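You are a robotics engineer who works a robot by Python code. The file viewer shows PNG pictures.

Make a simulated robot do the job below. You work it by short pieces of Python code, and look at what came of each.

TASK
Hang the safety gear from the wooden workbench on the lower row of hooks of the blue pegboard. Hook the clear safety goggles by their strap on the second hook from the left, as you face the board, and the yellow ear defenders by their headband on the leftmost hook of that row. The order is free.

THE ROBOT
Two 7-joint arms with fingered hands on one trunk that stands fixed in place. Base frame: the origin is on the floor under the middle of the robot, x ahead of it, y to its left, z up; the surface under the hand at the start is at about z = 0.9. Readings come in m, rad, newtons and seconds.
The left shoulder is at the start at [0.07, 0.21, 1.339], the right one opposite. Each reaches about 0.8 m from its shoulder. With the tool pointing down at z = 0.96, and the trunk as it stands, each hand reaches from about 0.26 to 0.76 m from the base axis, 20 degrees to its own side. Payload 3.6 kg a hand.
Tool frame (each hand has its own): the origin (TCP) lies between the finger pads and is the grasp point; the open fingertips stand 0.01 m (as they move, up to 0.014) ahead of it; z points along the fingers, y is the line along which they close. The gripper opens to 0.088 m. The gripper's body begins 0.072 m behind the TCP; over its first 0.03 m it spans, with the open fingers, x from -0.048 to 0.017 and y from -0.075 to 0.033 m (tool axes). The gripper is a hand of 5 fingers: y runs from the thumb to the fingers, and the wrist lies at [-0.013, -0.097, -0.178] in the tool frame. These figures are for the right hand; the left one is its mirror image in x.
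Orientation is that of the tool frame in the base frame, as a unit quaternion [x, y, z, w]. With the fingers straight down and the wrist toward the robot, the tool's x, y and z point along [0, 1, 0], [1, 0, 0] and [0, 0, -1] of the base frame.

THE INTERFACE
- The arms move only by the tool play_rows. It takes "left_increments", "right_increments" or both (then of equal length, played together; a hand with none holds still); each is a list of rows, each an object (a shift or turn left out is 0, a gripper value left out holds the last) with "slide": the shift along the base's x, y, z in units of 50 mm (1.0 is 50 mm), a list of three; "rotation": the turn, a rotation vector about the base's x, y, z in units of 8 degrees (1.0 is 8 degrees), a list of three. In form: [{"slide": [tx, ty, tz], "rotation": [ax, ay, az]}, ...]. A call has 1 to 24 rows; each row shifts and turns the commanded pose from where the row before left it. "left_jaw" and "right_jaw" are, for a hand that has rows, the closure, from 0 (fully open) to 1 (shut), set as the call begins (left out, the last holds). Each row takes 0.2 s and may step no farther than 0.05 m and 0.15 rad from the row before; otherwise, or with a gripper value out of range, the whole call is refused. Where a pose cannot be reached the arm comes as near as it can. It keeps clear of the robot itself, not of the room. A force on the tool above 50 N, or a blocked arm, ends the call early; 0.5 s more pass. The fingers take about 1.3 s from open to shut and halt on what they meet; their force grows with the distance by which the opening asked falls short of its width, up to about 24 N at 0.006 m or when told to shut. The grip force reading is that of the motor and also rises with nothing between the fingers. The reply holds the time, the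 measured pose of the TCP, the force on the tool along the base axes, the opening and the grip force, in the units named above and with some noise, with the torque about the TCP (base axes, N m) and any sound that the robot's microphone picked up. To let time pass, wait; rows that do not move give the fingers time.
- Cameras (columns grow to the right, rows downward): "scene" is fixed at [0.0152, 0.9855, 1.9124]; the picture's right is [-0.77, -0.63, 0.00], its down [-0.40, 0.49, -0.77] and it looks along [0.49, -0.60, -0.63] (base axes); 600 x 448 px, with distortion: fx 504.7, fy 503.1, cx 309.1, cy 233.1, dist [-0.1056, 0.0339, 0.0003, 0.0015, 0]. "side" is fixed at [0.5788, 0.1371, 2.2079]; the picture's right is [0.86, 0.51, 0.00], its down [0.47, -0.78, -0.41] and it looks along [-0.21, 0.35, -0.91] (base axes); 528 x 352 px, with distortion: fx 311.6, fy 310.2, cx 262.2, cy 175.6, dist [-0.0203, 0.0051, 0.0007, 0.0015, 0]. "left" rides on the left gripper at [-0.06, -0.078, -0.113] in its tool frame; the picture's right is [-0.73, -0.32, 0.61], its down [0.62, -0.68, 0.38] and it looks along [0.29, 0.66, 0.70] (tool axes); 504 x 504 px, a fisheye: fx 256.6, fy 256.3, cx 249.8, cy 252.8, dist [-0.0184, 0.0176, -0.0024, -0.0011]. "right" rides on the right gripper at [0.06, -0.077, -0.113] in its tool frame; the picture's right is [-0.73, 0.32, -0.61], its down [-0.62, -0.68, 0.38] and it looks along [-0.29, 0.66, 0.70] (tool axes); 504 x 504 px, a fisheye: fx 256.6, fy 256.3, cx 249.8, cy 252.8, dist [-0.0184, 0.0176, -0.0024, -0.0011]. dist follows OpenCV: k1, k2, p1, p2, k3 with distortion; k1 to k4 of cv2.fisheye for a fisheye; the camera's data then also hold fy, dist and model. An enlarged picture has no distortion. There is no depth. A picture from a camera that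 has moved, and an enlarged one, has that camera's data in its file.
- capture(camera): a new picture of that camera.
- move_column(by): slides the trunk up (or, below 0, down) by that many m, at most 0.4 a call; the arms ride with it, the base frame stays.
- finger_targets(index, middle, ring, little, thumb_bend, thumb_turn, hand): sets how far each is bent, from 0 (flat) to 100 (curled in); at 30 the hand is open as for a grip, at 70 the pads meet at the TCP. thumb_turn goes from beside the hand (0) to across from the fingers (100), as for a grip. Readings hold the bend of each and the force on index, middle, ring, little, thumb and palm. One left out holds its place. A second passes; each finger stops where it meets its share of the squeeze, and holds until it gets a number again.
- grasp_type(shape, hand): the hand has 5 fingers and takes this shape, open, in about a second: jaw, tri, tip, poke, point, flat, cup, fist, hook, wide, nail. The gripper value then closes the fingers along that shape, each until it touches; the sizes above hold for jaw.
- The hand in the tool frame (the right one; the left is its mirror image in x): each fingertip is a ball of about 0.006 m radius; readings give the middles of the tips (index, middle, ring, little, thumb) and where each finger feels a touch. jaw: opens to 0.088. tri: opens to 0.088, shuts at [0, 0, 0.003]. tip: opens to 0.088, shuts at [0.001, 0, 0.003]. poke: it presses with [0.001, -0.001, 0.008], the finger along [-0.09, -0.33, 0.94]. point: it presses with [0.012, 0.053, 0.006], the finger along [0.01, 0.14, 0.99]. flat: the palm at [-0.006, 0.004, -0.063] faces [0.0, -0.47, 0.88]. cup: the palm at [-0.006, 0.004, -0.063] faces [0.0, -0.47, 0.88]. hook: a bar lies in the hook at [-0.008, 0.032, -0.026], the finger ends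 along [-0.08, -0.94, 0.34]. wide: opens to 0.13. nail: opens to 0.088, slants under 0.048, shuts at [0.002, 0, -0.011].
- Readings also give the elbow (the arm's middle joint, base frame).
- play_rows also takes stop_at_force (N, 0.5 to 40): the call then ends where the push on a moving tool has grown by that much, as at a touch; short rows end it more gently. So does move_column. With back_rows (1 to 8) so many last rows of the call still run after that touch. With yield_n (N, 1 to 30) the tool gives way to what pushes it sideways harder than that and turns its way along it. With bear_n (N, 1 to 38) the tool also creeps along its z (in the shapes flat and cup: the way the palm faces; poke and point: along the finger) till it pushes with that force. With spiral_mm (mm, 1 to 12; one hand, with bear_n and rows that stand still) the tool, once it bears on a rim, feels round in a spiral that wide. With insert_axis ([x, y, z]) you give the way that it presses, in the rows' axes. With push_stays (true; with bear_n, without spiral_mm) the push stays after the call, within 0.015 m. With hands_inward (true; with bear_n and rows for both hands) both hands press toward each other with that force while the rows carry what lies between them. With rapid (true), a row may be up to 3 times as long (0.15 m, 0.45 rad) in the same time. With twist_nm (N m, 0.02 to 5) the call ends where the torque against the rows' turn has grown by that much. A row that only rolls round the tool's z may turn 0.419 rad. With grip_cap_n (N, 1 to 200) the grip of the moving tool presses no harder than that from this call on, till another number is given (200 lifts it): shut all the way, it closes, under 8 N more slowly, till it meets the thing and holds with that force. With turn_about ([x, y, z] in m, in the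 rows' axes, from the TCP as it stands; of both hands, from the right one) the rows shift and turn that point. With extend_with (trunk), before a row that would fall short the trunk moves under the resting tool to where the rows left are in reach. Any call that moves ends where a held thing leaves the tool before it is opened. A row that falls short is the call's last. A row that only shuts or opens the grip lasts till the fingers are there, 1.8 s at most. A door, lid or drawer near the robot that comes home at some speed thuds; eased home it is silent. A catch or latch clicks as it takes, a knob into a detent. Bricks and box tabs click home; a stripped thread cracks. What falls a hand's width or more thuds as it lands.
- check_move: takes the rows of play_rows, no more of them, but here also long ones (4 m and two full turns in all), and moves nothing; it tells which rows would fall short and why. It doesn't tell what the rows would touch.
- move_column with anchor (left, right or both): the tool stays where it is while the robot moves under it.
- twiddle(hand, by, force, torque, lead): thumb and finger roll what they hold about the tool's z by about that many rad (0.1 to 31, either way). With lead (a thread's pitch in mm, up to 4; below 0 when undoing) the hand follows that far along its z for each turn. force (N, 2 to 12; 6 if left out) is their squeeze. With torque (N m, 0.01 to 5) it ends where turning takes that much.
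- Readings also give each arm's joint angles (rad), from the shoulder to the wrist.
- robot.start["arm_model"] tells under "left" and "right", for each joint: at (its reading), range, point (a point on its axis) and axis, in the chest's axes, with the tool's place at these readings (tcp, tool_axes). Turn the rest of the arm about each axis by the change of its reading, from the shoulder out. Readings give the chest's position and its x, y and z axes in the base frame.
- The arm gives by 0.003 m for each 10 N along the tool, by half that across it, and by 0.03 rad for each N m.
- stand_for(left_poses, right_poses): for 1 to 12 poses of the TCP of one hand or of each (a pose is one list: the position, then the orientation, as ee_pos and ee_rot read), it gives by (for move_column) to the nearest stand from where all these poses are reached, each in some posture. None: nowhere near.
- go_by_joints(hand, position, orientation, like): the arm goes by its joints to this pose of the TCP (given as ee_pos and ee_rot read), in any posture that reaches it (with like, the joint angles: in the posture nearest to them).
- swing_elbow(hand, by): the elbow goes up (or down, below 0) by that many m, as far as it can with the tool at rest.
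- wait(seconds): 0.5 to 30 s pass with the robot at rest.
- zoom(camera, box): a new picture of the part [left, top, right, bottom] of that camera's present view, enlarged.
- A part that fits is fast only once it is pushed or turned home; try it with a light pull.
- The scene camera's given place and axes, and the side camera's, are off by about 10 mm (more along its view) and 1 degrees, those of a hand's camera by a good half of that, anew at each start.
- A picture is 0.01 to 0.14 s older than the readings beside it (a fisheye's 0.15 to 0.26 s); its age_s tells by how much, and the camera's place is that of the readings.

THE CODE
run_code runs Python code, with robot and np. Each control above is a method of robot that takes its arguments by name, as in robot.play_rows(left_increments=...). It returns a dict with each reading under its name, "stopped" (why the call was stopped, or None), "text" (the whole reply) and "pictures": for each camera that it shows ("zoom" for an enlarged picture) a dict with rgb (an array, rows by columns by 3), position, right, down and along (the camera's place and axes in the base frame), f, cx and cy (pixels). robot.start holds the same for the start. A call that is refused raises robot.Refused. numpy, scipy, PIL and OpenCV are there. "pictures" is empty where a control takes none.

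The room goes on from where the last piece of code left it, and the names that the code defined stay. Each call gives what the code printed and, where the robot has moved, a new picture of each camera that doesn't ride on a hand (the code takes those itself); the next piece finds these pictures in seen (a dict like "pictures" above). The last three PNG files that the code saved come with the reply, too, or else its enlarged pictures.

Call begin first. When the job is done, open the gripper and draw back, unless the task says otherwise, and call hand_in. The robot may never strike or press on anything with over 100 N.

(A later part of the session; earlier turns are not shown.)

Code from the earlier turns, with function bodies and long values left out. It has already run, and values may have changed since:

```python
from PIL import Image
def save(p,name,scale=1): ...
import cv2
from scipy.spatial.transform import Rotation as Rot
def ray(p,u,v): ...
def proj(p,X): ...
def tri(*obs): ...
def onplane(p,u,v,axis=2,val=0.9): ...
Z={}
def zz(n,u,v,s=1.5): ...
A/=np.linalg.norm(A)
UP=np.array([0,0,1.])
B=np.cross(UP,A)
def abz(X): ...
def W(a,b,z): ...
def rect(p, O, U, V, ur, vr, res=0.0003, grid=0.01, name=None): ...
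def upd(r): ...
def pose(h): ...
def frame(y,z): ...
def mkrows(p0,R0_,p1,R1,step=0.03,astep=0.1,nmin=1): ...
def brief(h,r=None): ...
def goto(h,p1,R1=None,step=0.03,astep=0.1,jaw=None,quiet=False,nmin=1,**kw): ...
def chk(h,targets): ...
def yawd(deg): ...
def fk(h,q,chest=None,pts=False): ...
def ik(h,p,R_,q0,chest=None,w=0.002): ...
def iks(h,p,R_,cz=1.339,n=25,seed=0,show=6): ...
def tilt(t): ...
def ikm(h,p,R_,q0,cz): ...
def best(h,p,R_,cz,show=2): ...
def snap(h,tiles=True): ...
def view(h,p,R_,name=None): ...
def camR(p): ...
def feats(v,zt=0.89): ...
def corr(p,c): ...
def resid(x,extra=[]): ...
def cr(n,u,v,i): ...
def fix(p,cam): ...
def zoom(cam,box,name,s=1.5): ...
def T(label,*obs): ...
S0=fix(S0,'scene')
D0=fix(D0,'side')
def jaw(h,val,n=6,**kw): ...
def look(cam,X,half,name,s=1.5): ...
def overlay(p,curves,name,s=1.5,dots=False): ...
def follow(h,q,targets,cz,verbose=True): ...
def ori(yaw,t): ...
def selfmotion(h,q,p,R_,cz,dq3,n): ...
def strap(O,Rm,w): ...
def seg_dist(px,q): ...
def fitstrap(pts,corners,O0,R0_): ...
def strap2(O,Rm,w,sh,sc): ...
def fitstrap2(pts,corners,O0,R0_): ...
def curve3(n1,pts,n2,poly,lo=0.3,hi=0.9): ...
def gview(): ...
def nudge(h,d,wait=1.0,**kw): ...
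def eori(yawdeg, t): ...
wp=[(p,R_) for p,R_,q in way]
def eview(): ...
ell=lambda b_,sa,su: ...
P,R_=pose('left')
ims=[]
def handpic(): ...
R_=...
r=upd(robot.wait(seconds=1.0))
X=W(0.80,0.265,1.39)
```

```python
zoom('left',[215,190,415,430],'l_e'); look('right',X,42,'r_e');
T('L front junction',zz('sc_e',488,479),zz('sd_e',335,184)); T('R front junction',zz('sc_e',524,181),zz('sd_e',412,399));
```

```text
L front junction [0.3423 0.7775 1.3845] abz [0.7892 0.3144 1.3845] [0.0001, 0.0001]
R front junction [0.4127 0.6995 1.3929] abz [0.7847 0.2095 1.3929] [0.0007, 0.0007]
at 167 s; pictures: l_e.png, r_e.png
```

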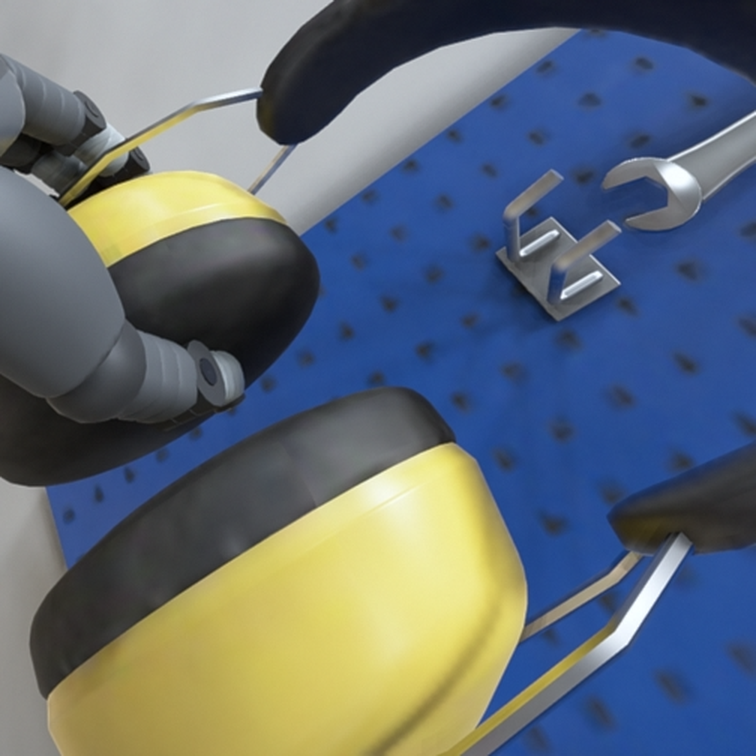

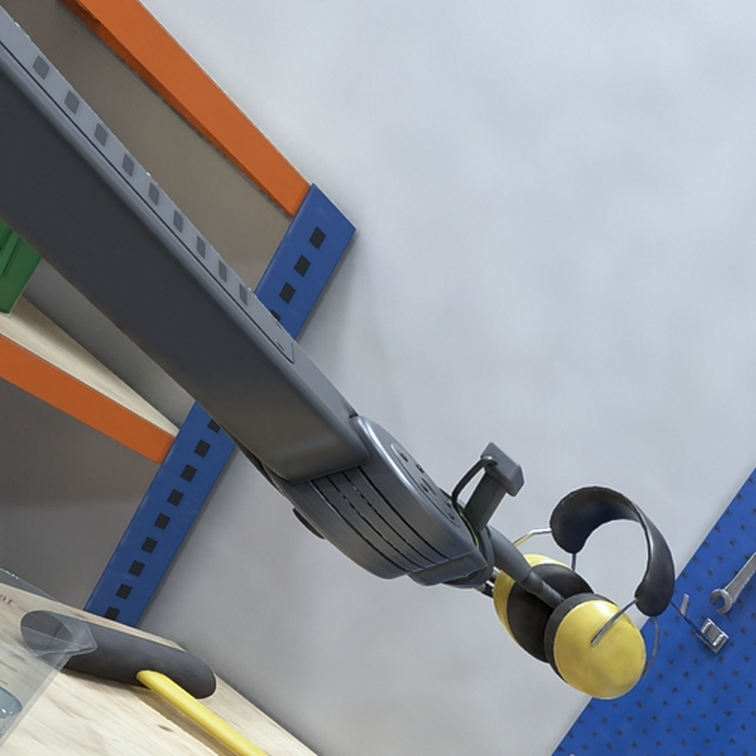

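```python
zoom('left',[200,170,460,470],'l_e2')
LFj=T('L front junction',zz('sc_e',488,479),zz('sd_e',335,184),zz('l_e',262,93))
RFj=T('R front junction',zz('sc_e',524,181),zz('sd_e',412,399),zz('l_e',682,538))
RRj=T('R rear junction',zz('sd_e',486,387),zz('l_e',636,552))
LRj=T('L rear junction',zz('sc_e',391,482),zz('l_e',292,145))
RFw=T('R front wire end',zz('sd_e',346,525),zz('r_e',592,644))
RRw=T('R rear wire end',zz('sd_e',516,493),zz('r_e',643,678))
```

```text
L front junction [0.3416 0.7775 1.386 ] abz [0.7887 0.3149 1.386 ] [0.0005, 0.0013, 0.0012]
R front junction [0.4118 0.7004 1.3939] abz [0.7847 0.2107 1.3939] [0.0009, 0.0017, 0.0017]
R rear junction [0.4334 0.7201 1.388 ] abz [0.8139 0.2096 1.388 ] [0.0014, 0.0014]
L rear junction [0.3619 0.7958 1.3836] abz [0.816  0.3137 1.3836] [0.0013, 0.0013]
R front wire end [0.4037 0.6811 1.3299] abz [0.7654 0.2027 1.3299] [0.0012, 0.0012]
R rear wire end [0.4522 0.7258 1.3311] abz [0.8313 0.2005 1.3311] [0.0014, 0.0014]
at 167 s; pictures: l_e2.png
```

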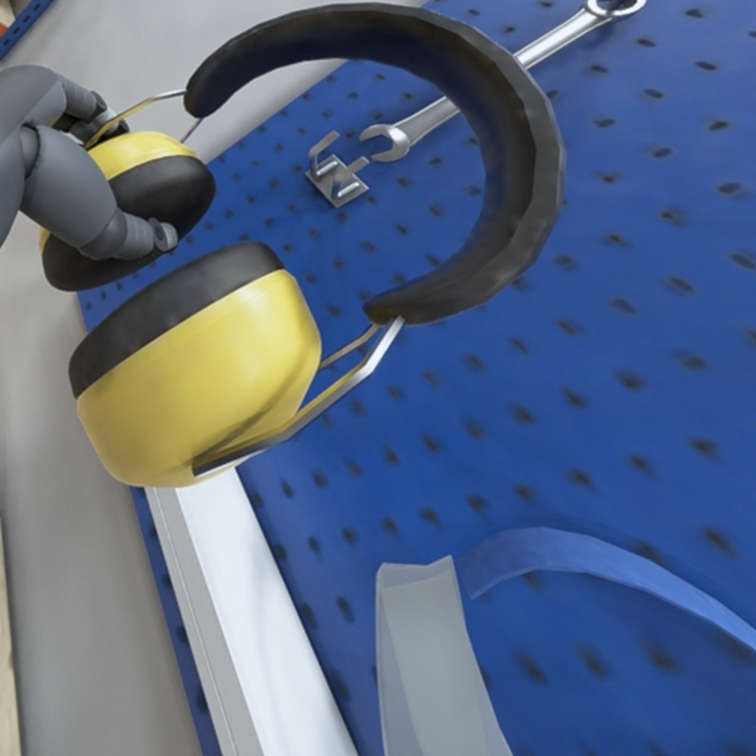

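```python
c1=curve3('l_e2',[(265,28),(320,13),(380,10),(440,22),(490,50),(525,90),(545,150),(543,215),(510,272)],'sc_e',[(492,470),(490,400),(487,330),(484,260),(487,200),(493,150),(503,115),(515,112),(525,135),(527,170)],0.06,0.3)
Oe=(LFj+RFj+RRj+LRj)/4; b_=(LFj+LRj)-(RFj+RRj); b_/=np.linalg.norm(b_); a_=(RRw-RFw)+(RRj-RFj)+(LRj-LFj); a_-=b_*(a_@b_); a_/=np.linalg.norm(a_); u_=np.cross(a_,b_)
print('O',abz(Oe),abz(np.array([a_,b_,u_])))
print(np.round((c1-Oe)@np.stack([a_,b_,u_],1),4))
th_=np.linspace(0,np.pi,25)[:,None]
def arch(O,a_,b_,u_,w,rad,cu=0.013): return O+w*a_+rad*np.cos(th_)*b_+(cu+rad*np.sin(th_))*u_
cv=[arch(Oe,a_,b_,u_,-0.016,0.052),arch(Oe,a_,b_,u_,0.016,0.052)]
overlay(Z['sc_e'],cv,'a.png',dots=True); overlay(Z['sd_e'],cv,'b.png',dots=True); overlay(Z['l_e2'],cv,'c.png',dots=True);
```

```text
(265, 28) [0.7833 0.311  1.4291] 0.7
(320, 13) [0.7831 0.2995 1.445 ] 0.2
(380, 10) [0.7828 0.2851 1.4555] 0.1
(440, 22) [0.782  0.2693 1.46  ] 0.6
(490, 50) [0.7738 0.2529 1.4545] 0.4
(525, 90) [0.7815 0.242  1.4544] 0.3
(545, 150) [0.7803 0.2291 1.4445] 0.0
(543, 215) [0.781  0.2187 1.4332] 0.2
(510, 272) [0.7877 0.2112 1.4211] 0.1
O [0.8008 0.2623 1.3879] [[ 0.9978 -0.0326 -0.058 ]
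 [ 0.0291  0.9978 -0.0589]
 [ 0.0598  0.0571  0.9966]]
[[-0.0215  0.0456  0.0428]
 [-0.0222  0.0333  0.058 ]
 [-0.0227  0.0182  0.0677]
 [-0.0232  0.0022  0.0712]
 [-0.0305 -0.0141  0.0643]
 [-0.0225 -0.0247  0.0639]
 [-0.0226 -0.037   0.0533]
 [-0.0209 -0.0467  0.0415]
 [-0.0133 -0.0533  0.0294]]
at 167 s; pictures: a.png, b.png, c.png
```

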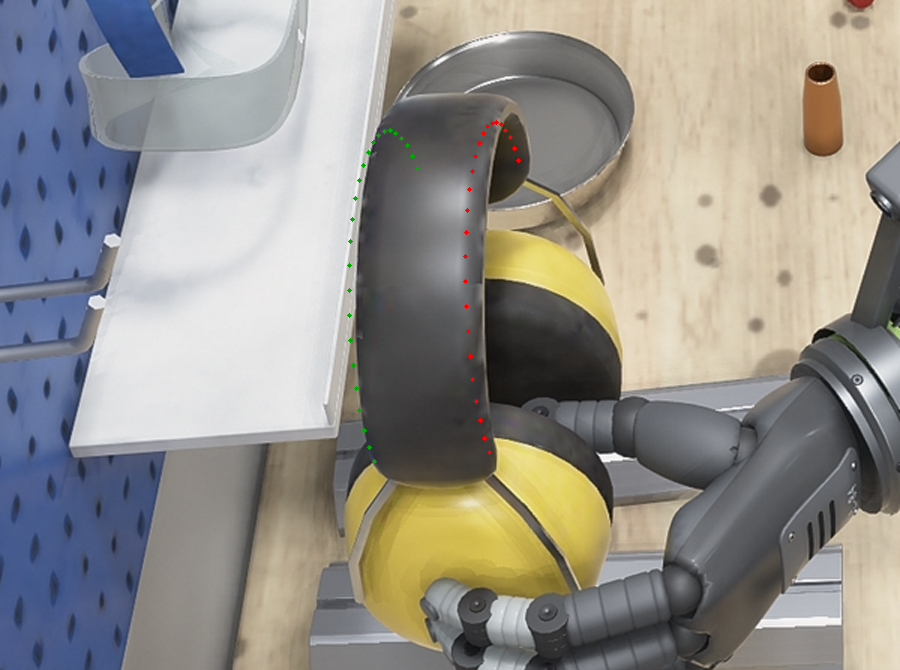

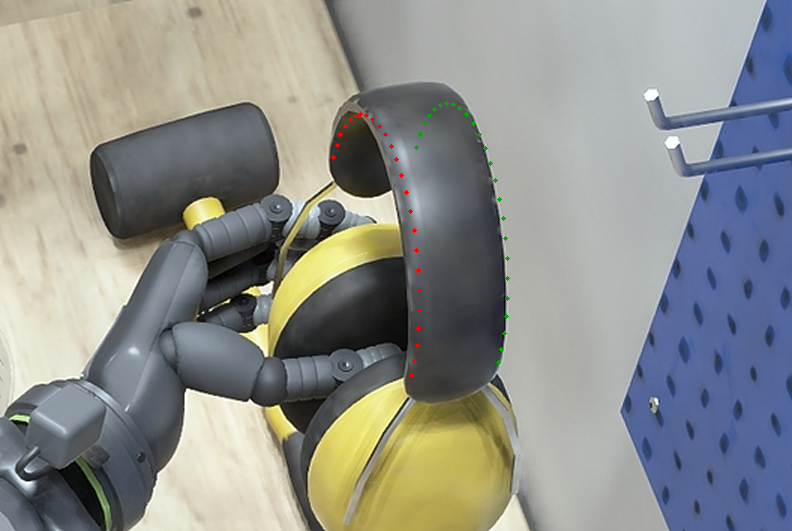

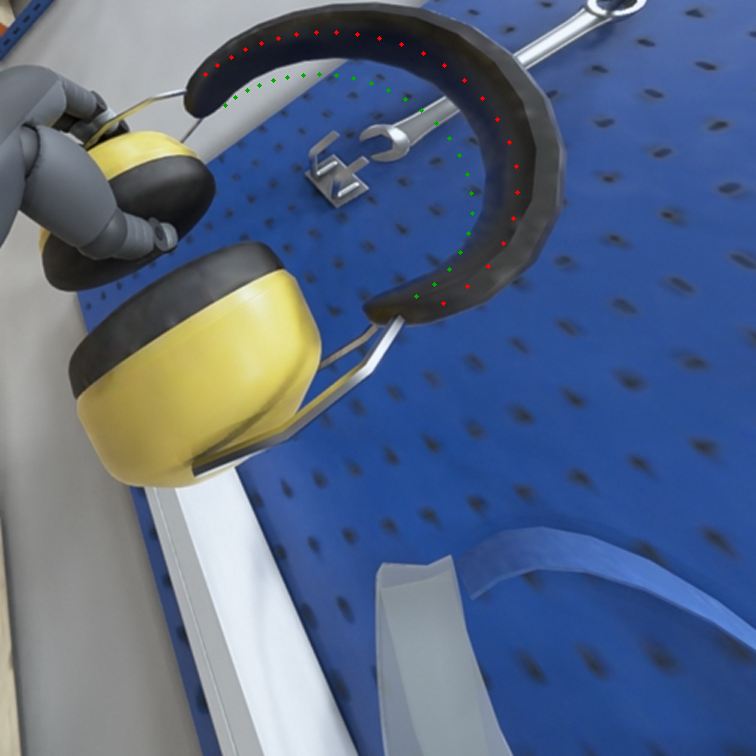

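```python
P,R_=pose('left')
u2=np.cross(A,b_); u2/=np.linalg.norm(u2); a2=np.cross(b_,u2)
Ef=arch(Oe-0.001*A,a2,b_,u2,-0.0175,0.054,0.0165); Er=arch(Oe-0.001*A,a2,b_,u2,0.0175,0.054,0.0165)
Ef_t=R_.inv().apply(Ef[::2]-P); Er_t=R_.inv().apply(Er[::2]-P)
REH2=Rot.from_rotvec(UP*np.radians(1.7))*Rot.from_rotvec(A*np.radians(3.5))*R_
print(abz(REH2.apply(Ef_t[6])),abz(REH2.apply(Er_t[6])))
r=chk('left',[(W(0.86,0.313,1.337),REH2),(W(0.922,0.313,1.337),REH2),(W(0.928,0.313,1.30),REH2),(W(0.86,0.313,1.30),REH2),(W(0.80,0.30,1.30),REH2)])
def hview():
    P,R_=pose('left'); cv=[P+R_.apply(Ef_t),P+R_.apply(Er_t)]; X=W(0.91,0.28,1.41)
    p=look('scene',X,85,'a'); overlay(p,cv,'a.png',dots=True)
    p=look('side',X,42,'b'); overlay(p,cv,'b.png',dots=True)
    p=zoom('left',[200,170,460,470],'c'); overlay(p,cv,'c.png',dots=True)
if 'every row' in r['text']:
    goto('left',W(0.86,0.313,1.337),REH2,step=0.008,astep=0.02); upd(robot.wait(seconds=1.0)); hview()
```

```text
[-0.0168 -0.0396  0.1195] [ 0.0182 -0.0396  0.1195]
every row is in reach
left fingertips at the last pose, as now bent (base frame): [[0.346, 0.797, 1.308], [0.346, 0.798, 1.294], [0.343, 0.796, 1.28], [0.336, 0.788, 1.267], [0.383, 0.753, 1.3]]
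left t 168.8 stopped None pos [0.3921 0.8276 1.3389] abz [0.8598 0.3153 1.3389] 
  y_abz [0.07 1.   0.06] z_abz [ 1.   -0.07 -0.01] F_abz [-1.   1.  -2.2] T [ 0.11 -0.01 -0.04] gap 0.0408 gf 19.4 ff [10.8, 6.3, 3.2, 1.4, 20.8, 0.0] 
  q [0.086, 2.166, -0.593, 1.351, -2.705, 0.862, 0.326] elbow [0.0848, 0.4702, 1.3811] chest z 1.2207
  err 0.0030 m 0.005 rad
at 170 s; pictures: scene, side, a.png, b.png, c.png
```

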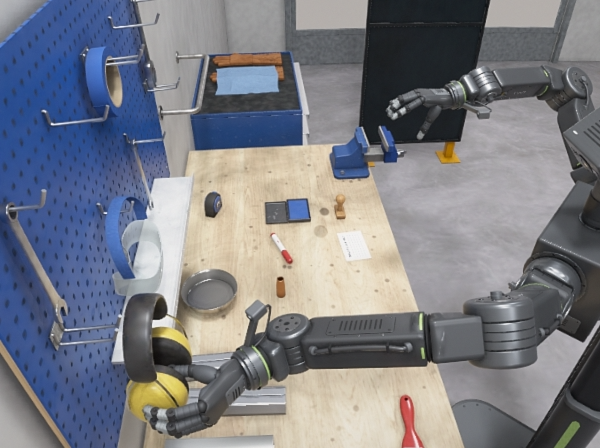

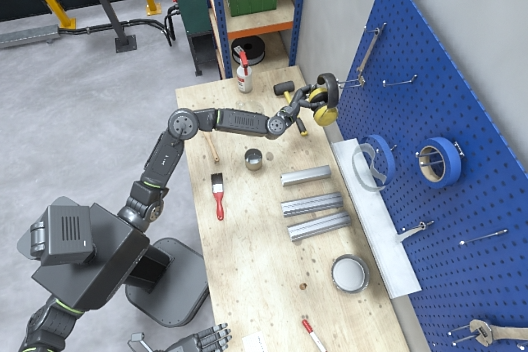

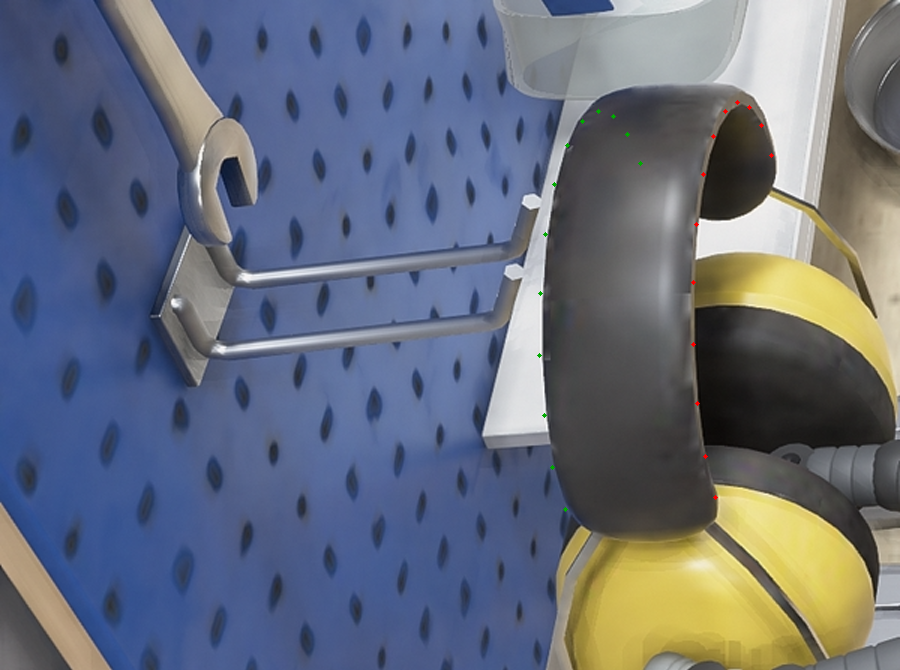

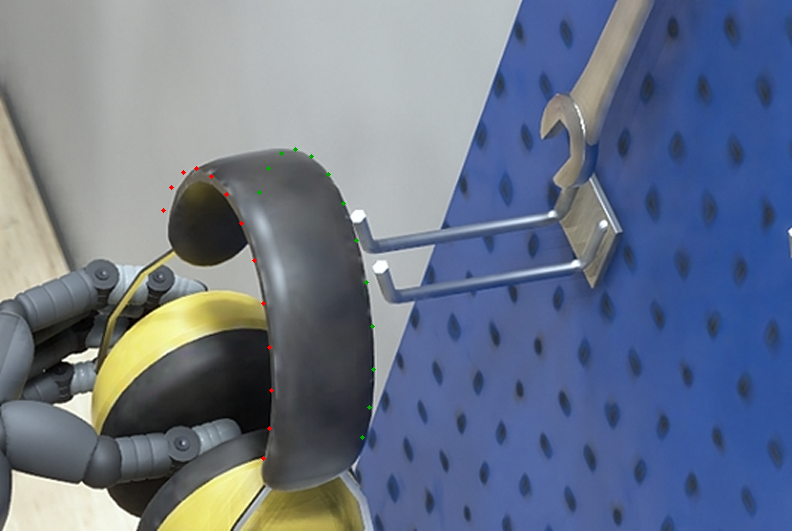

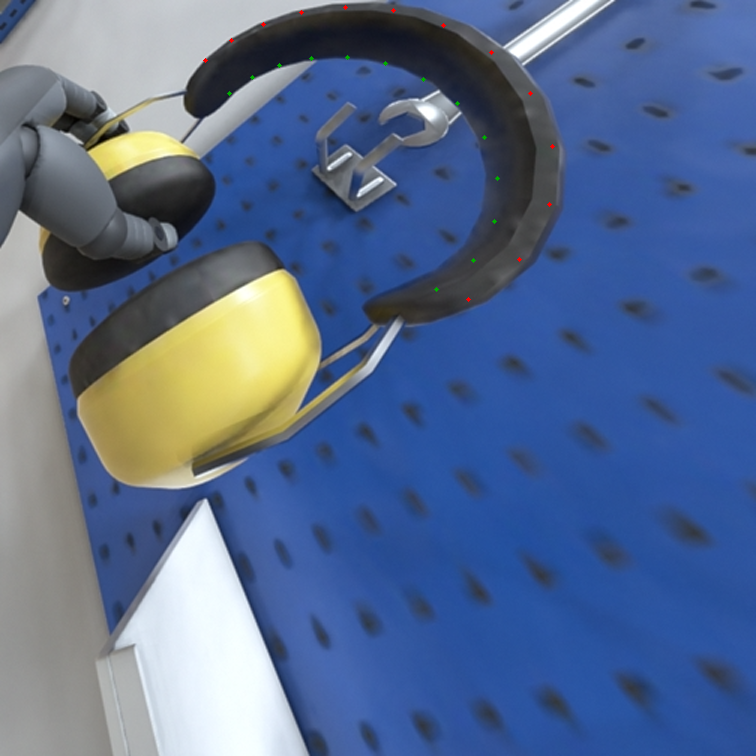

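```python
r=goto('left',W(0.921,0.313,1.337),REH2,step=0.005,stop_at_force=3); r=upd(robot.wait(seconds=1.0)); print(r['left_mean force']); hview()
```

```text
left t 173.6 stopped None pos [0.4405 0.8694 1.3372] abz [0.9236 0.3111 1.3372] 
  y_abz [0.07 1.   0.06] z_abz [ 1.   -0.07 -0.01] F_abz [ 1.3 -0.3 -2.7] T [0.08 0.02 0.  ] gap 0.0401 gf 20.0 ff [9.7, 6.1, 3.2, 1.9, 21.1, 0.0] 
  q [-0.367, 2.091, -0.243, 0.923, -2.595, 0.693, 0.23] elbow [0.1488, 0.4839, 1.3457] chest z 1.2207
  err 0.0032 m 0.005 rad
[-0.1, 0.1, -1.94]
at 175 s; pictures: scene, side, a.png, b.png, c.png
```

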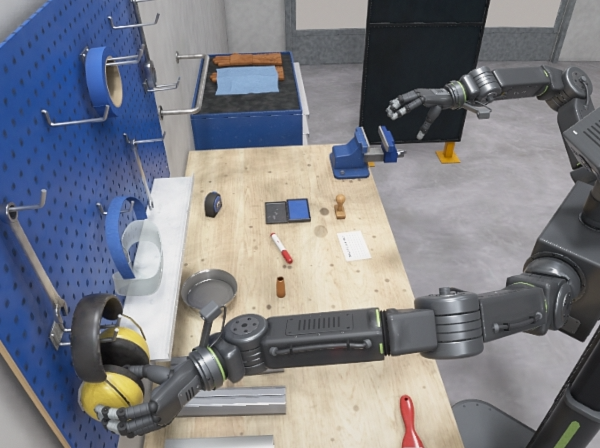

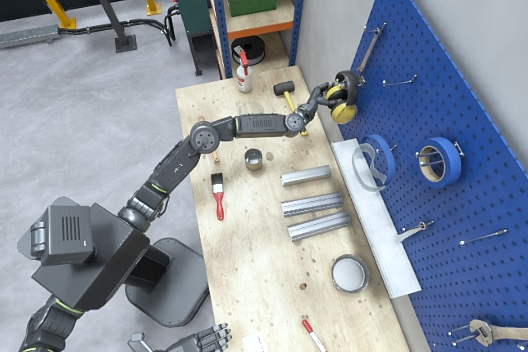

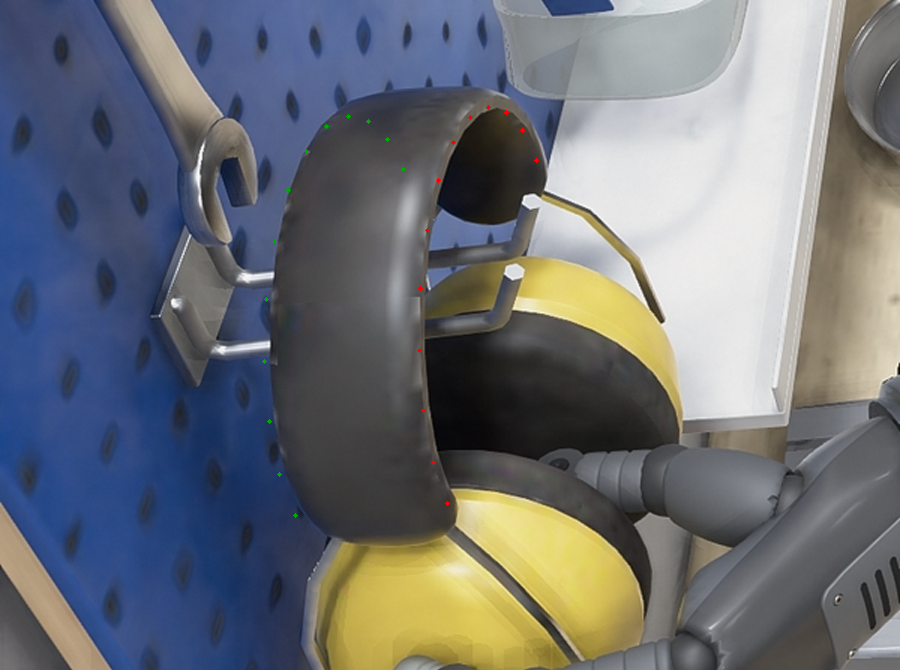

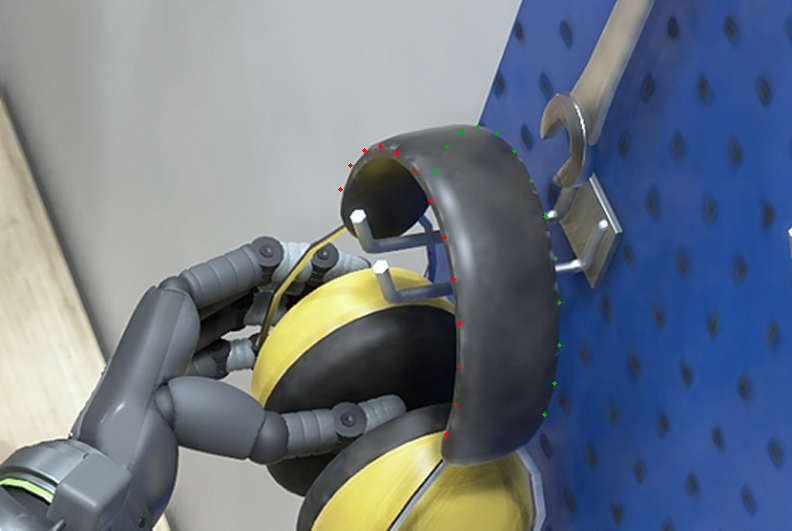

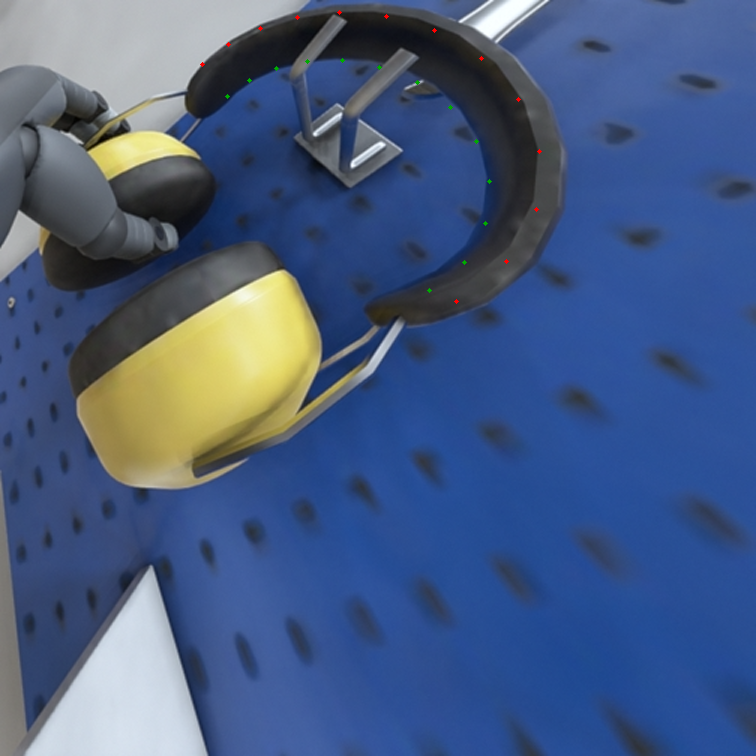

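```python
r=goto('left',W(0.924,0.314,1.320),REH2,step=0.004,stop_at_force=3,quiet=True)
if not r['stopped']:
    r=goto('left',W(0.928,0.314,1.314),REH2,step=0.002,stop_at_force=3)
    for i in range(10):
        f=nudge('left',-0.0015*UP)
        if f[2]>-0.8: break
hview()
```

```text
left t 177.5 stopped None pos [0.4422 0.8733 1.3148] abz [0.9276 0.3127 1.3148] 
  y_abz [0.08 1.   0.06] z_abz [ 1.   -0.08 -0.01] F_abz [ 0.5  0.8 -1.8] T [0.11 0.01 0.03] gap 0.0401 gf 19.7 ff [9.5, 6.0, 3.4, 2.1, 21.1, 0.1] 
  q [-0.421, 2.063, -0.22, 0.913, -2.637, 0.693, 0.279] elbow [0.1512, 0.4833, 1.3346] chest z 1.2207
  err 0.0016 m 0.007 rad
[0.9278 0.3129 1.312 ] F [-0.19  0.17 -1.78] None [9.6, 6.1, 3.4, 2.1, 20.9, 0.1]
[0.9261 0.3136 1.3108] F [-0.09 -0.15 -2.27] None [10.4, 6.1, 3.5, 1.8, 21.8, 0.0]
[0.9271 0.3139 1.3107] F [-0.32 -0.08 -2.27] None [10.4, 6.0, 3.6, 2.2, 21.8, 0.0]
[0.9281 0.3138 1.3087] F [ 0.32 -0.02 -1.22] None [10.7, 5.9, 3.3, 2.0, 21.6, 0.0]
[0.9262 0.3145 1.3069] F [-0.36  0.13  0.14] None [11.0, 5.9, 3.1, 1.6, 21.3, 0.1]
at 186 s; pictures: scene, side, a.png, b.png, c.png
```

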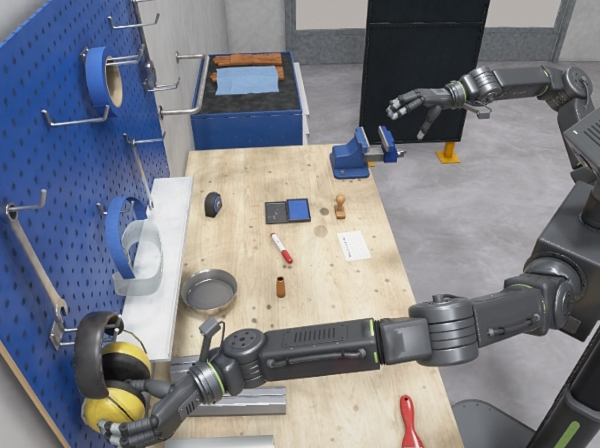

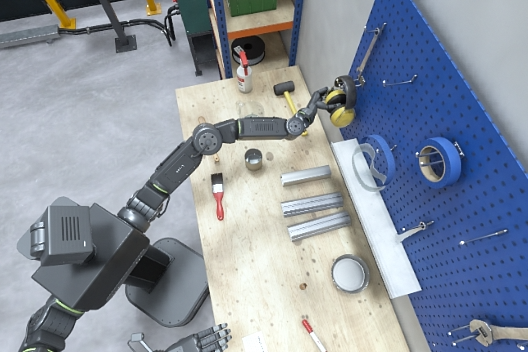

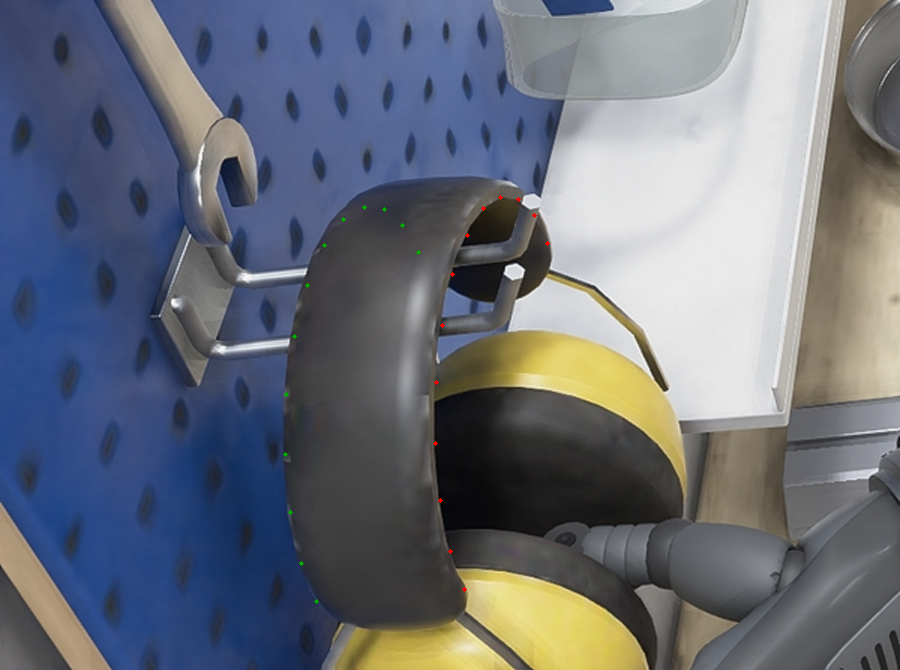

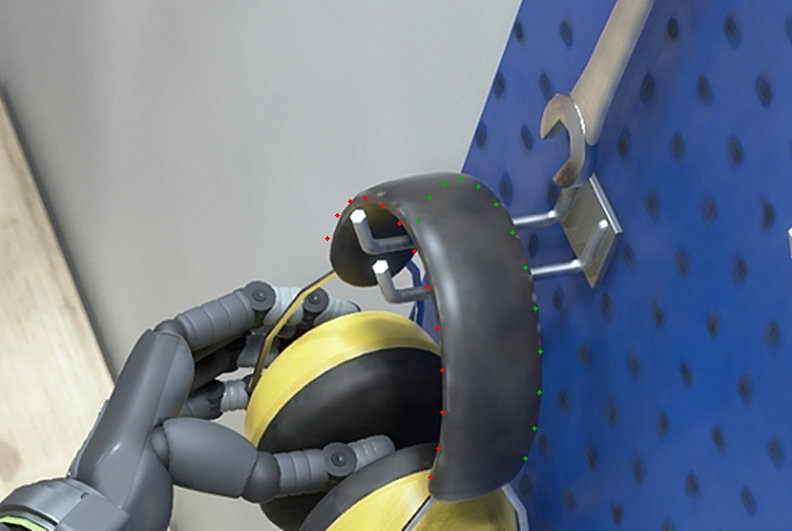

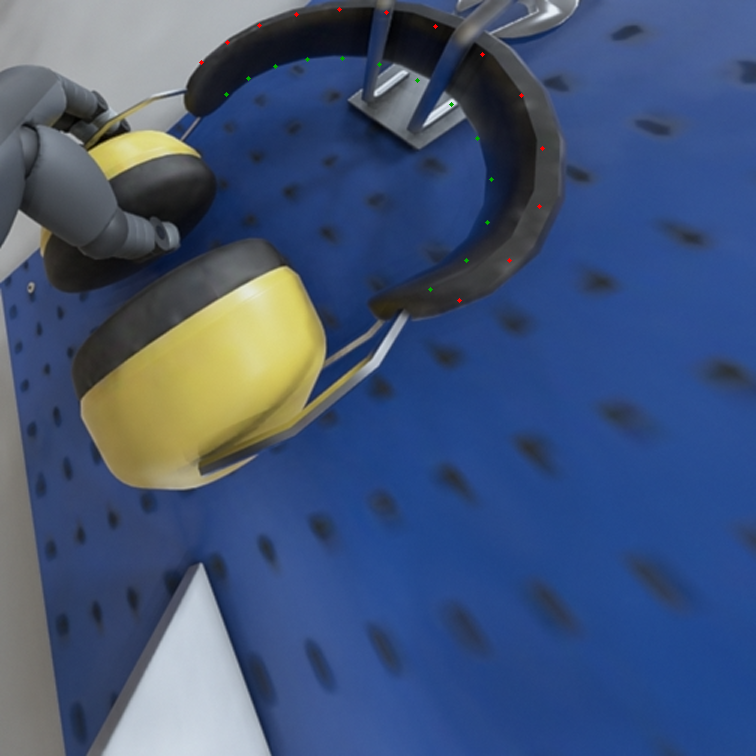

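```python
r=jaw('left',0.3,n=10); r=upd(robot.wait(seconds=1.5)); brief('left'); print(r['left_fingertips'],r.get('left_touch'),r['left_mean force'])
hview()
```

```text
left t 190.1 stopped None pos [0.44   0.8737 1.3069] abz [0.9263 0.3145 1.3069] 
  y_abz [0.07 1.   0.06] z_abz [ 1.   -0.07 -0.01] F_abz [-0.8 -0.4 -0.6] T [-0.01  0.01  0.04] gap 0.0627 gf 0.1 ff [0.1, 0.1, 0.1, 0.0, 0.0, 0.0] 
  q [-0.429, 2.053, -0.216, 0.916, -2.653, 0.698, 0.3] elbow [0.153, 0.4842, 1.3294] chest z 1.2207
[[-0.0056, 0.0373, 0.0031], [0.0088, 0.037, 0.0037], [0.0235, 0.0373, 0.0003], [0.0354, 0.0395, -0.0111], [-0.0002, -0.0379, 0.0016]] None [0.15, 0.03, -0.09]
at 190 s; pictures: scene, side, a.png, b.png, c.png
```

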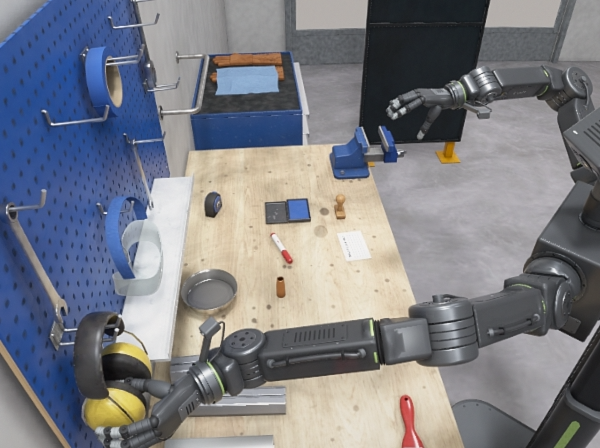

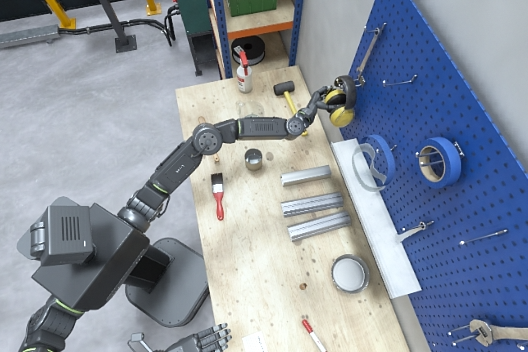

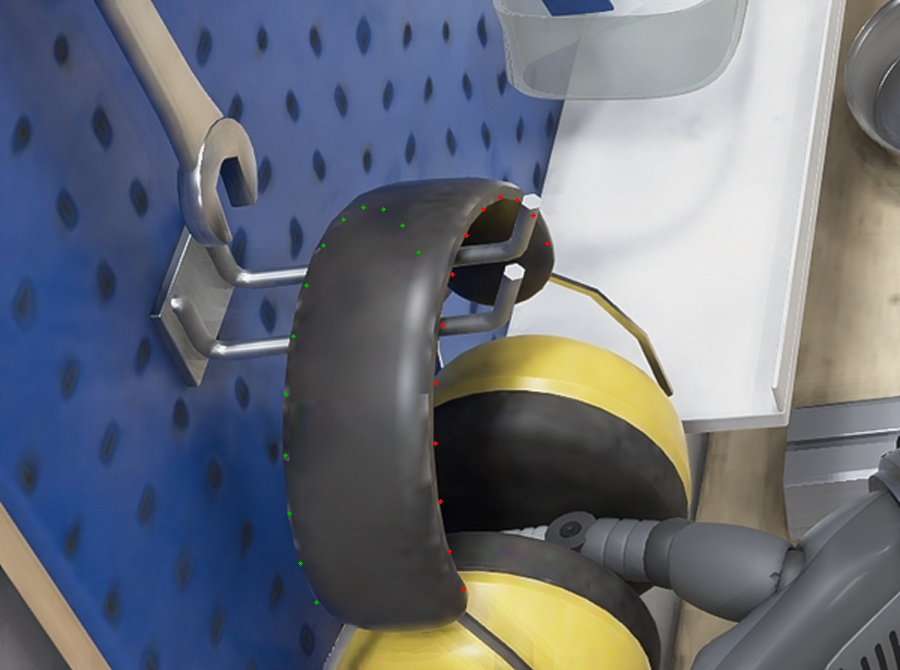

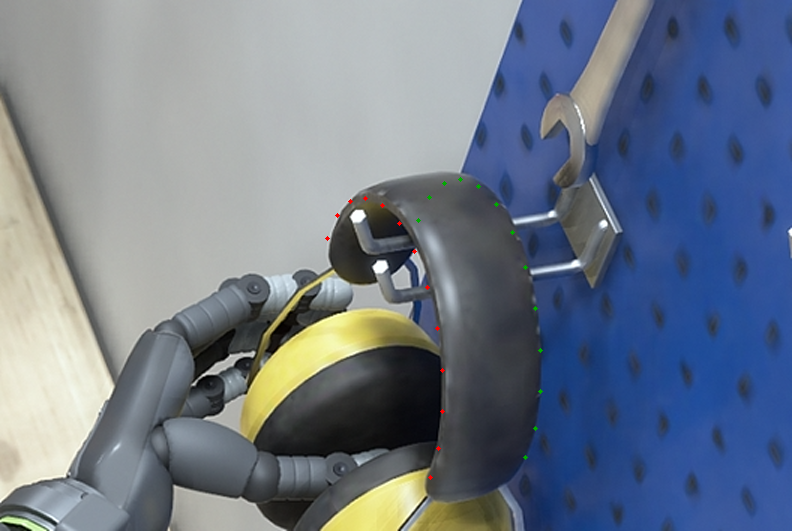

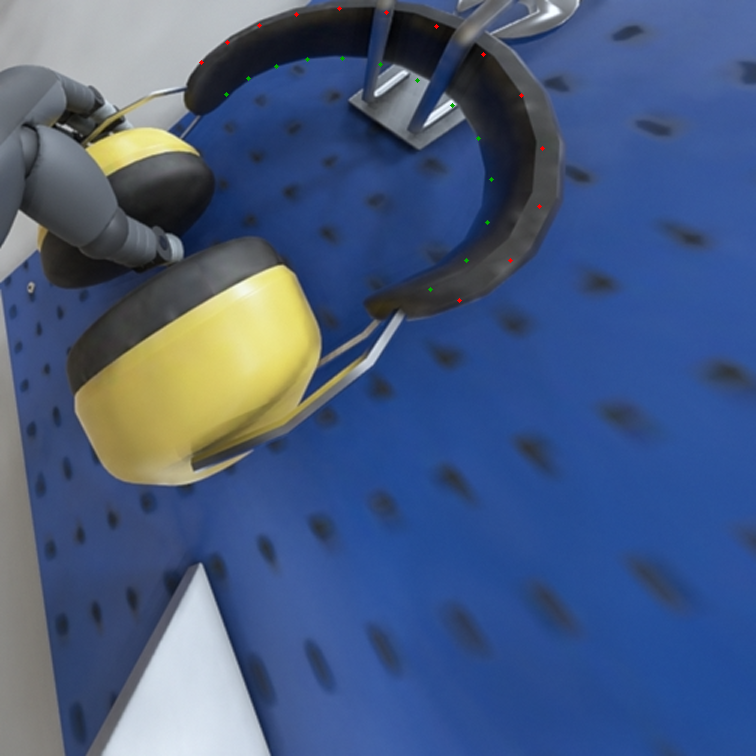

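```python
P,R_=pose('left')
r=goto('left',P-0.06*A+0.001*B,R_,step=0.004,stop_at_force=2.5)
if not r['stopped']:
    r=goto('left',W(0.80,0.30,1.307),R_,step=0.012,quiet=True)
    r=goto('left',W(0.70,0.16,1.20),wp[3][1],step=0.02,astep=0.06,jaw=0.0,grip_cap_n=200)
    r=upd(robot.wait(seconds=5.0)); print([l for l in r['text'].split('\n') if 'sound' in l.lower()])
look('scene',W(0.93,0.2,1.36),130,'a'); look('side',W(0.93,0.16,1.38),75,'b'); look('right',W(0.93,0.15,1.36),70,'c');
```

```text
left t 193.9 stopped None pos [0.3973 0.8314 1.306 ] abz [0.8662 0.3143 1.306 ] 
  y_abz [0.07 1.   0.06] z_abz [ 1.   -0.07 -0.01] F_abz [-0.4 -0.7 -0.8] T [-0.01  0.02  0.  ] gap 0.0627 gf 0.1 ff [0.1, 0.1, 0.0, 0.1, 0.0, 0.0] 
  q [0.045, 2.112, -0.59, 1.342, -2.765, 0.88, 0.386] elbow [0.0887, 0.4822, 1.3629] chest z 1.2207
  err 0.0015 m 0.000 rad
left t 199.6 stopped None pos [0.3869 0.607  1.1992] abz [0.7014 0.1616 1.1992] 
  y_abz [ 0.1   0.97 -0.22] z_abz [ 0.74 -0.22 -0.63] F_abz [ 0.  -0.1  0.8] T [ 0.01 -0.02 -0.01] gap 0.0819 gf 0.1 ff [0.0, 0.1, 0.0, 0.0, 0.0, 0.0] 
  q [0.264, 2.335, -0.504, 2.025, -1.892, 1.155, -0.079] elbow [0.042, 0.4427, 1.4241] chest z 1.2191
  err 0.0023 m 0.006 rad
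[]
at 210 s; pictures: scene, side, a.png, b.png, c.png
```

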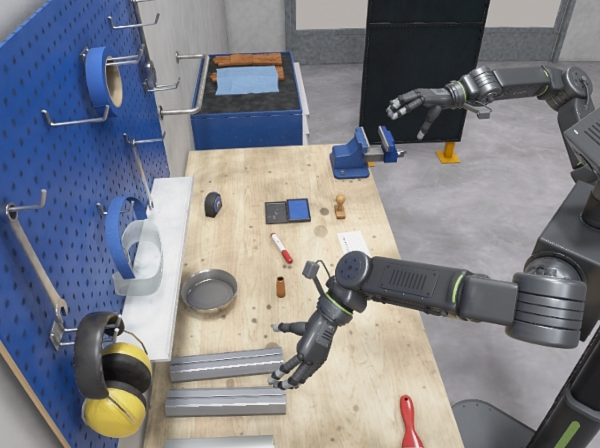

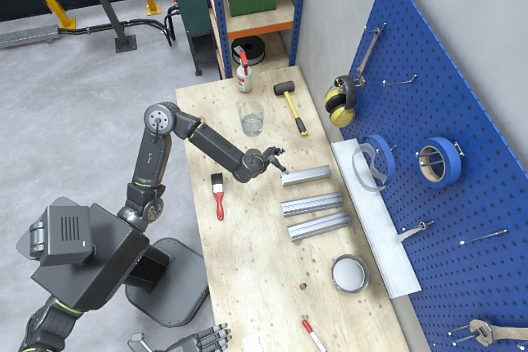

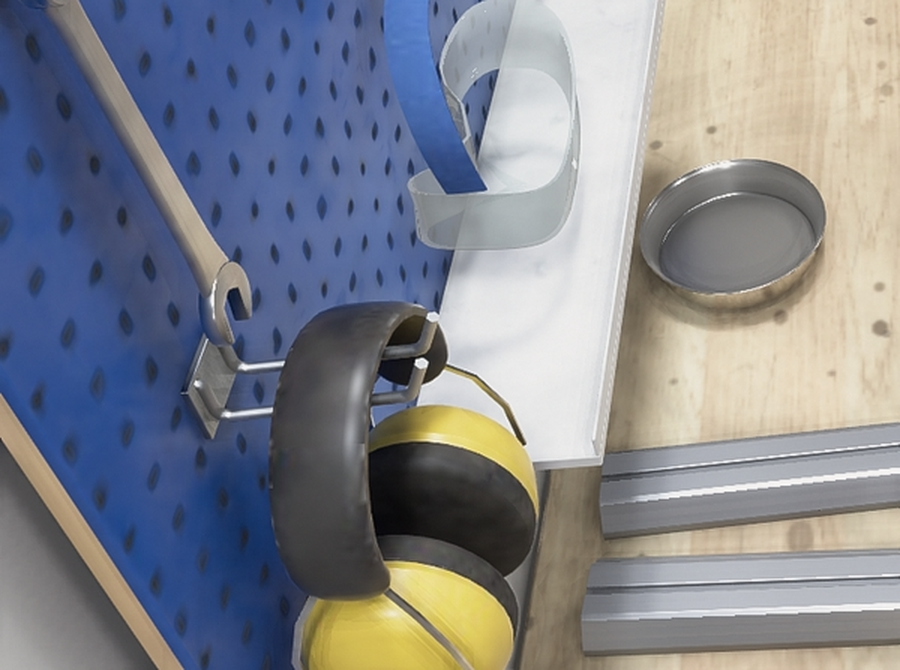

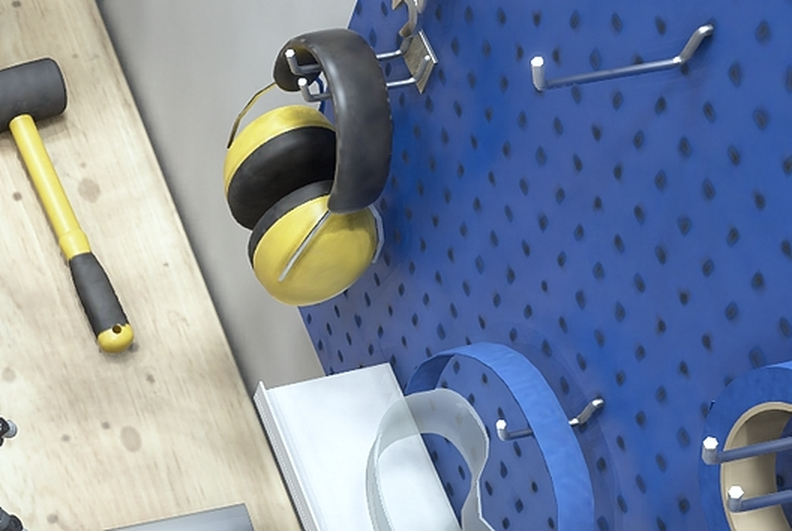

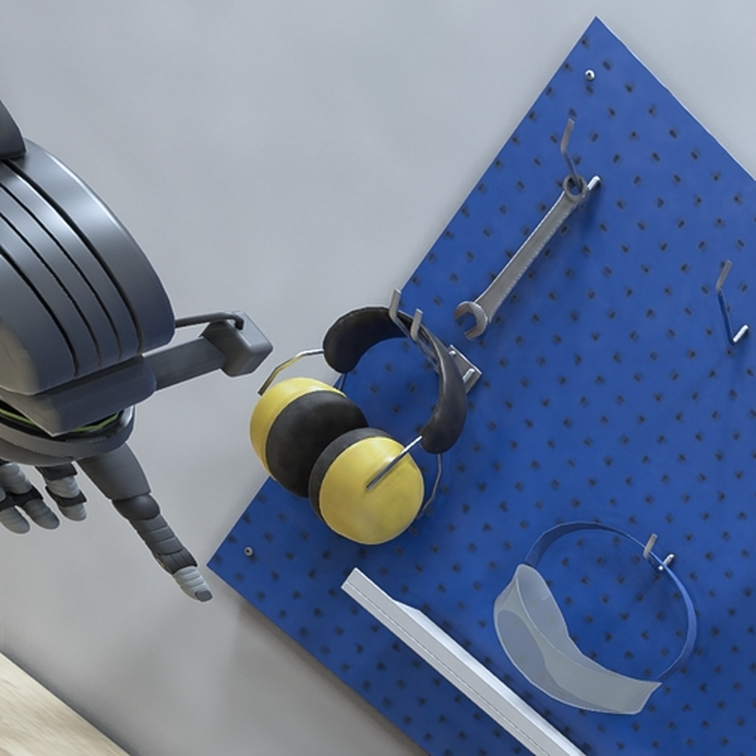

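```python
goto('left',W(0.63,0.10,1.20),wp[2][1],step=0.02,astep=0.06,quiet=True)
b1=robot.zoom(camera='side',box=[310,60,440,200])['pictures']['zoom']['rgb'].astype(float)
r=upd(robot.wait(seconds=10)); brief('left')
b2=robot.zoom(camera='side',box=[310,60,440,200])['pictures']['zoom']['rgb'].astype(float)
print('change over 10 s',np.abs(cv2.GaussianBlur(b1-b2,(5,5),0)).max())
for cam,p0,nm in (('scene',S0,'a.png'),('side',D0,'b.png')):
    now=robot.capture(camera=cam)['pictures'][cam]['rgb']
    d=np.clip(np.abs(now.astype(float)-p0['rgb'])*3,0,255).astype(np.uint8)
    Image.fromarray(np.hstack([now.astype(np.uint8),d])).save(nm)
```

```text
left t 224.2 stopped None pos [0.3772 0.5132 1.199 ] abz [0.6288 0.1015 1.199 ] 
  y_abz [ 0.08  0.97 -0.22] z_abz [ 0.49 -0.23 -0.84] F_abz [0.8 0.3 0.2] T [0.01 0.01 0.  ] gap 0.0819 gf 0.0 ff [0.0, 0.0, 0.0, 0.1, 0.1, 0.1] 
  q [0.161, 2.45, -0.276, 2.053, -1.435, 1.312, -0.311] elbow [0.0614, 0.4133, 1.4535] chest z 1.2196
change over 10 s 6.2578125
at 227 s; pictures: scene, side, a.png, b.png
```

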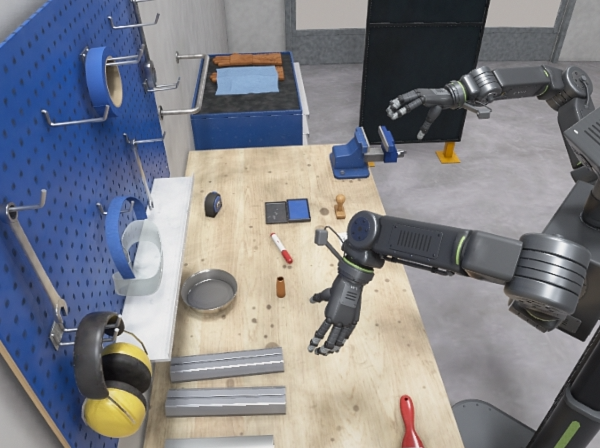

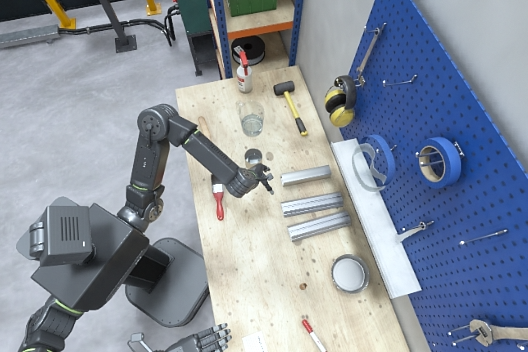

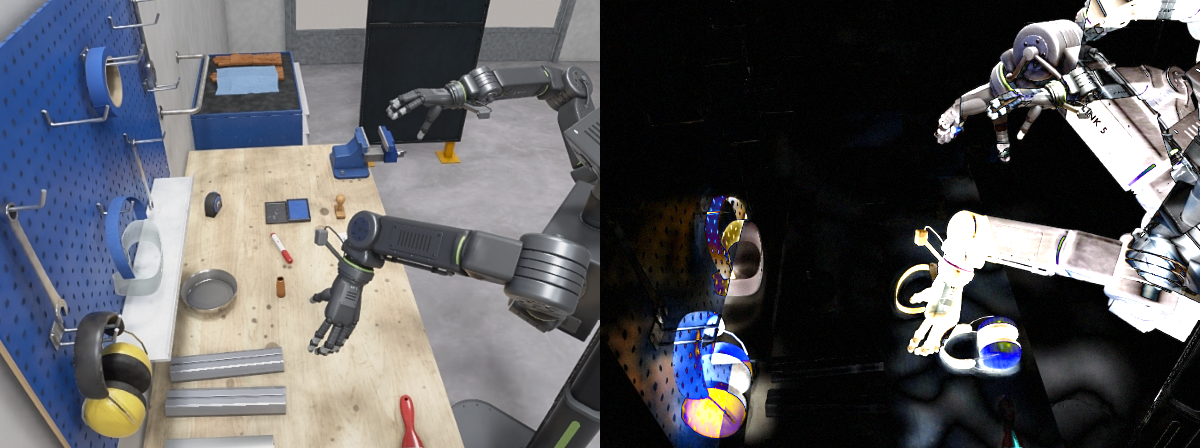

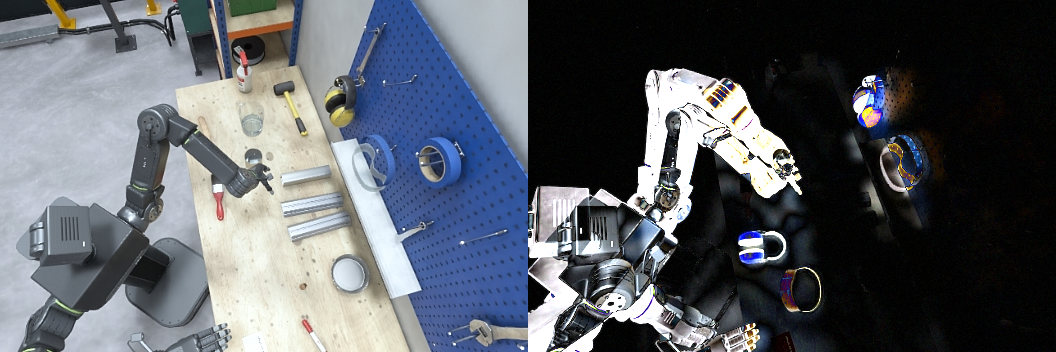

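Request:
hand_in()

```text
Handed in.
```

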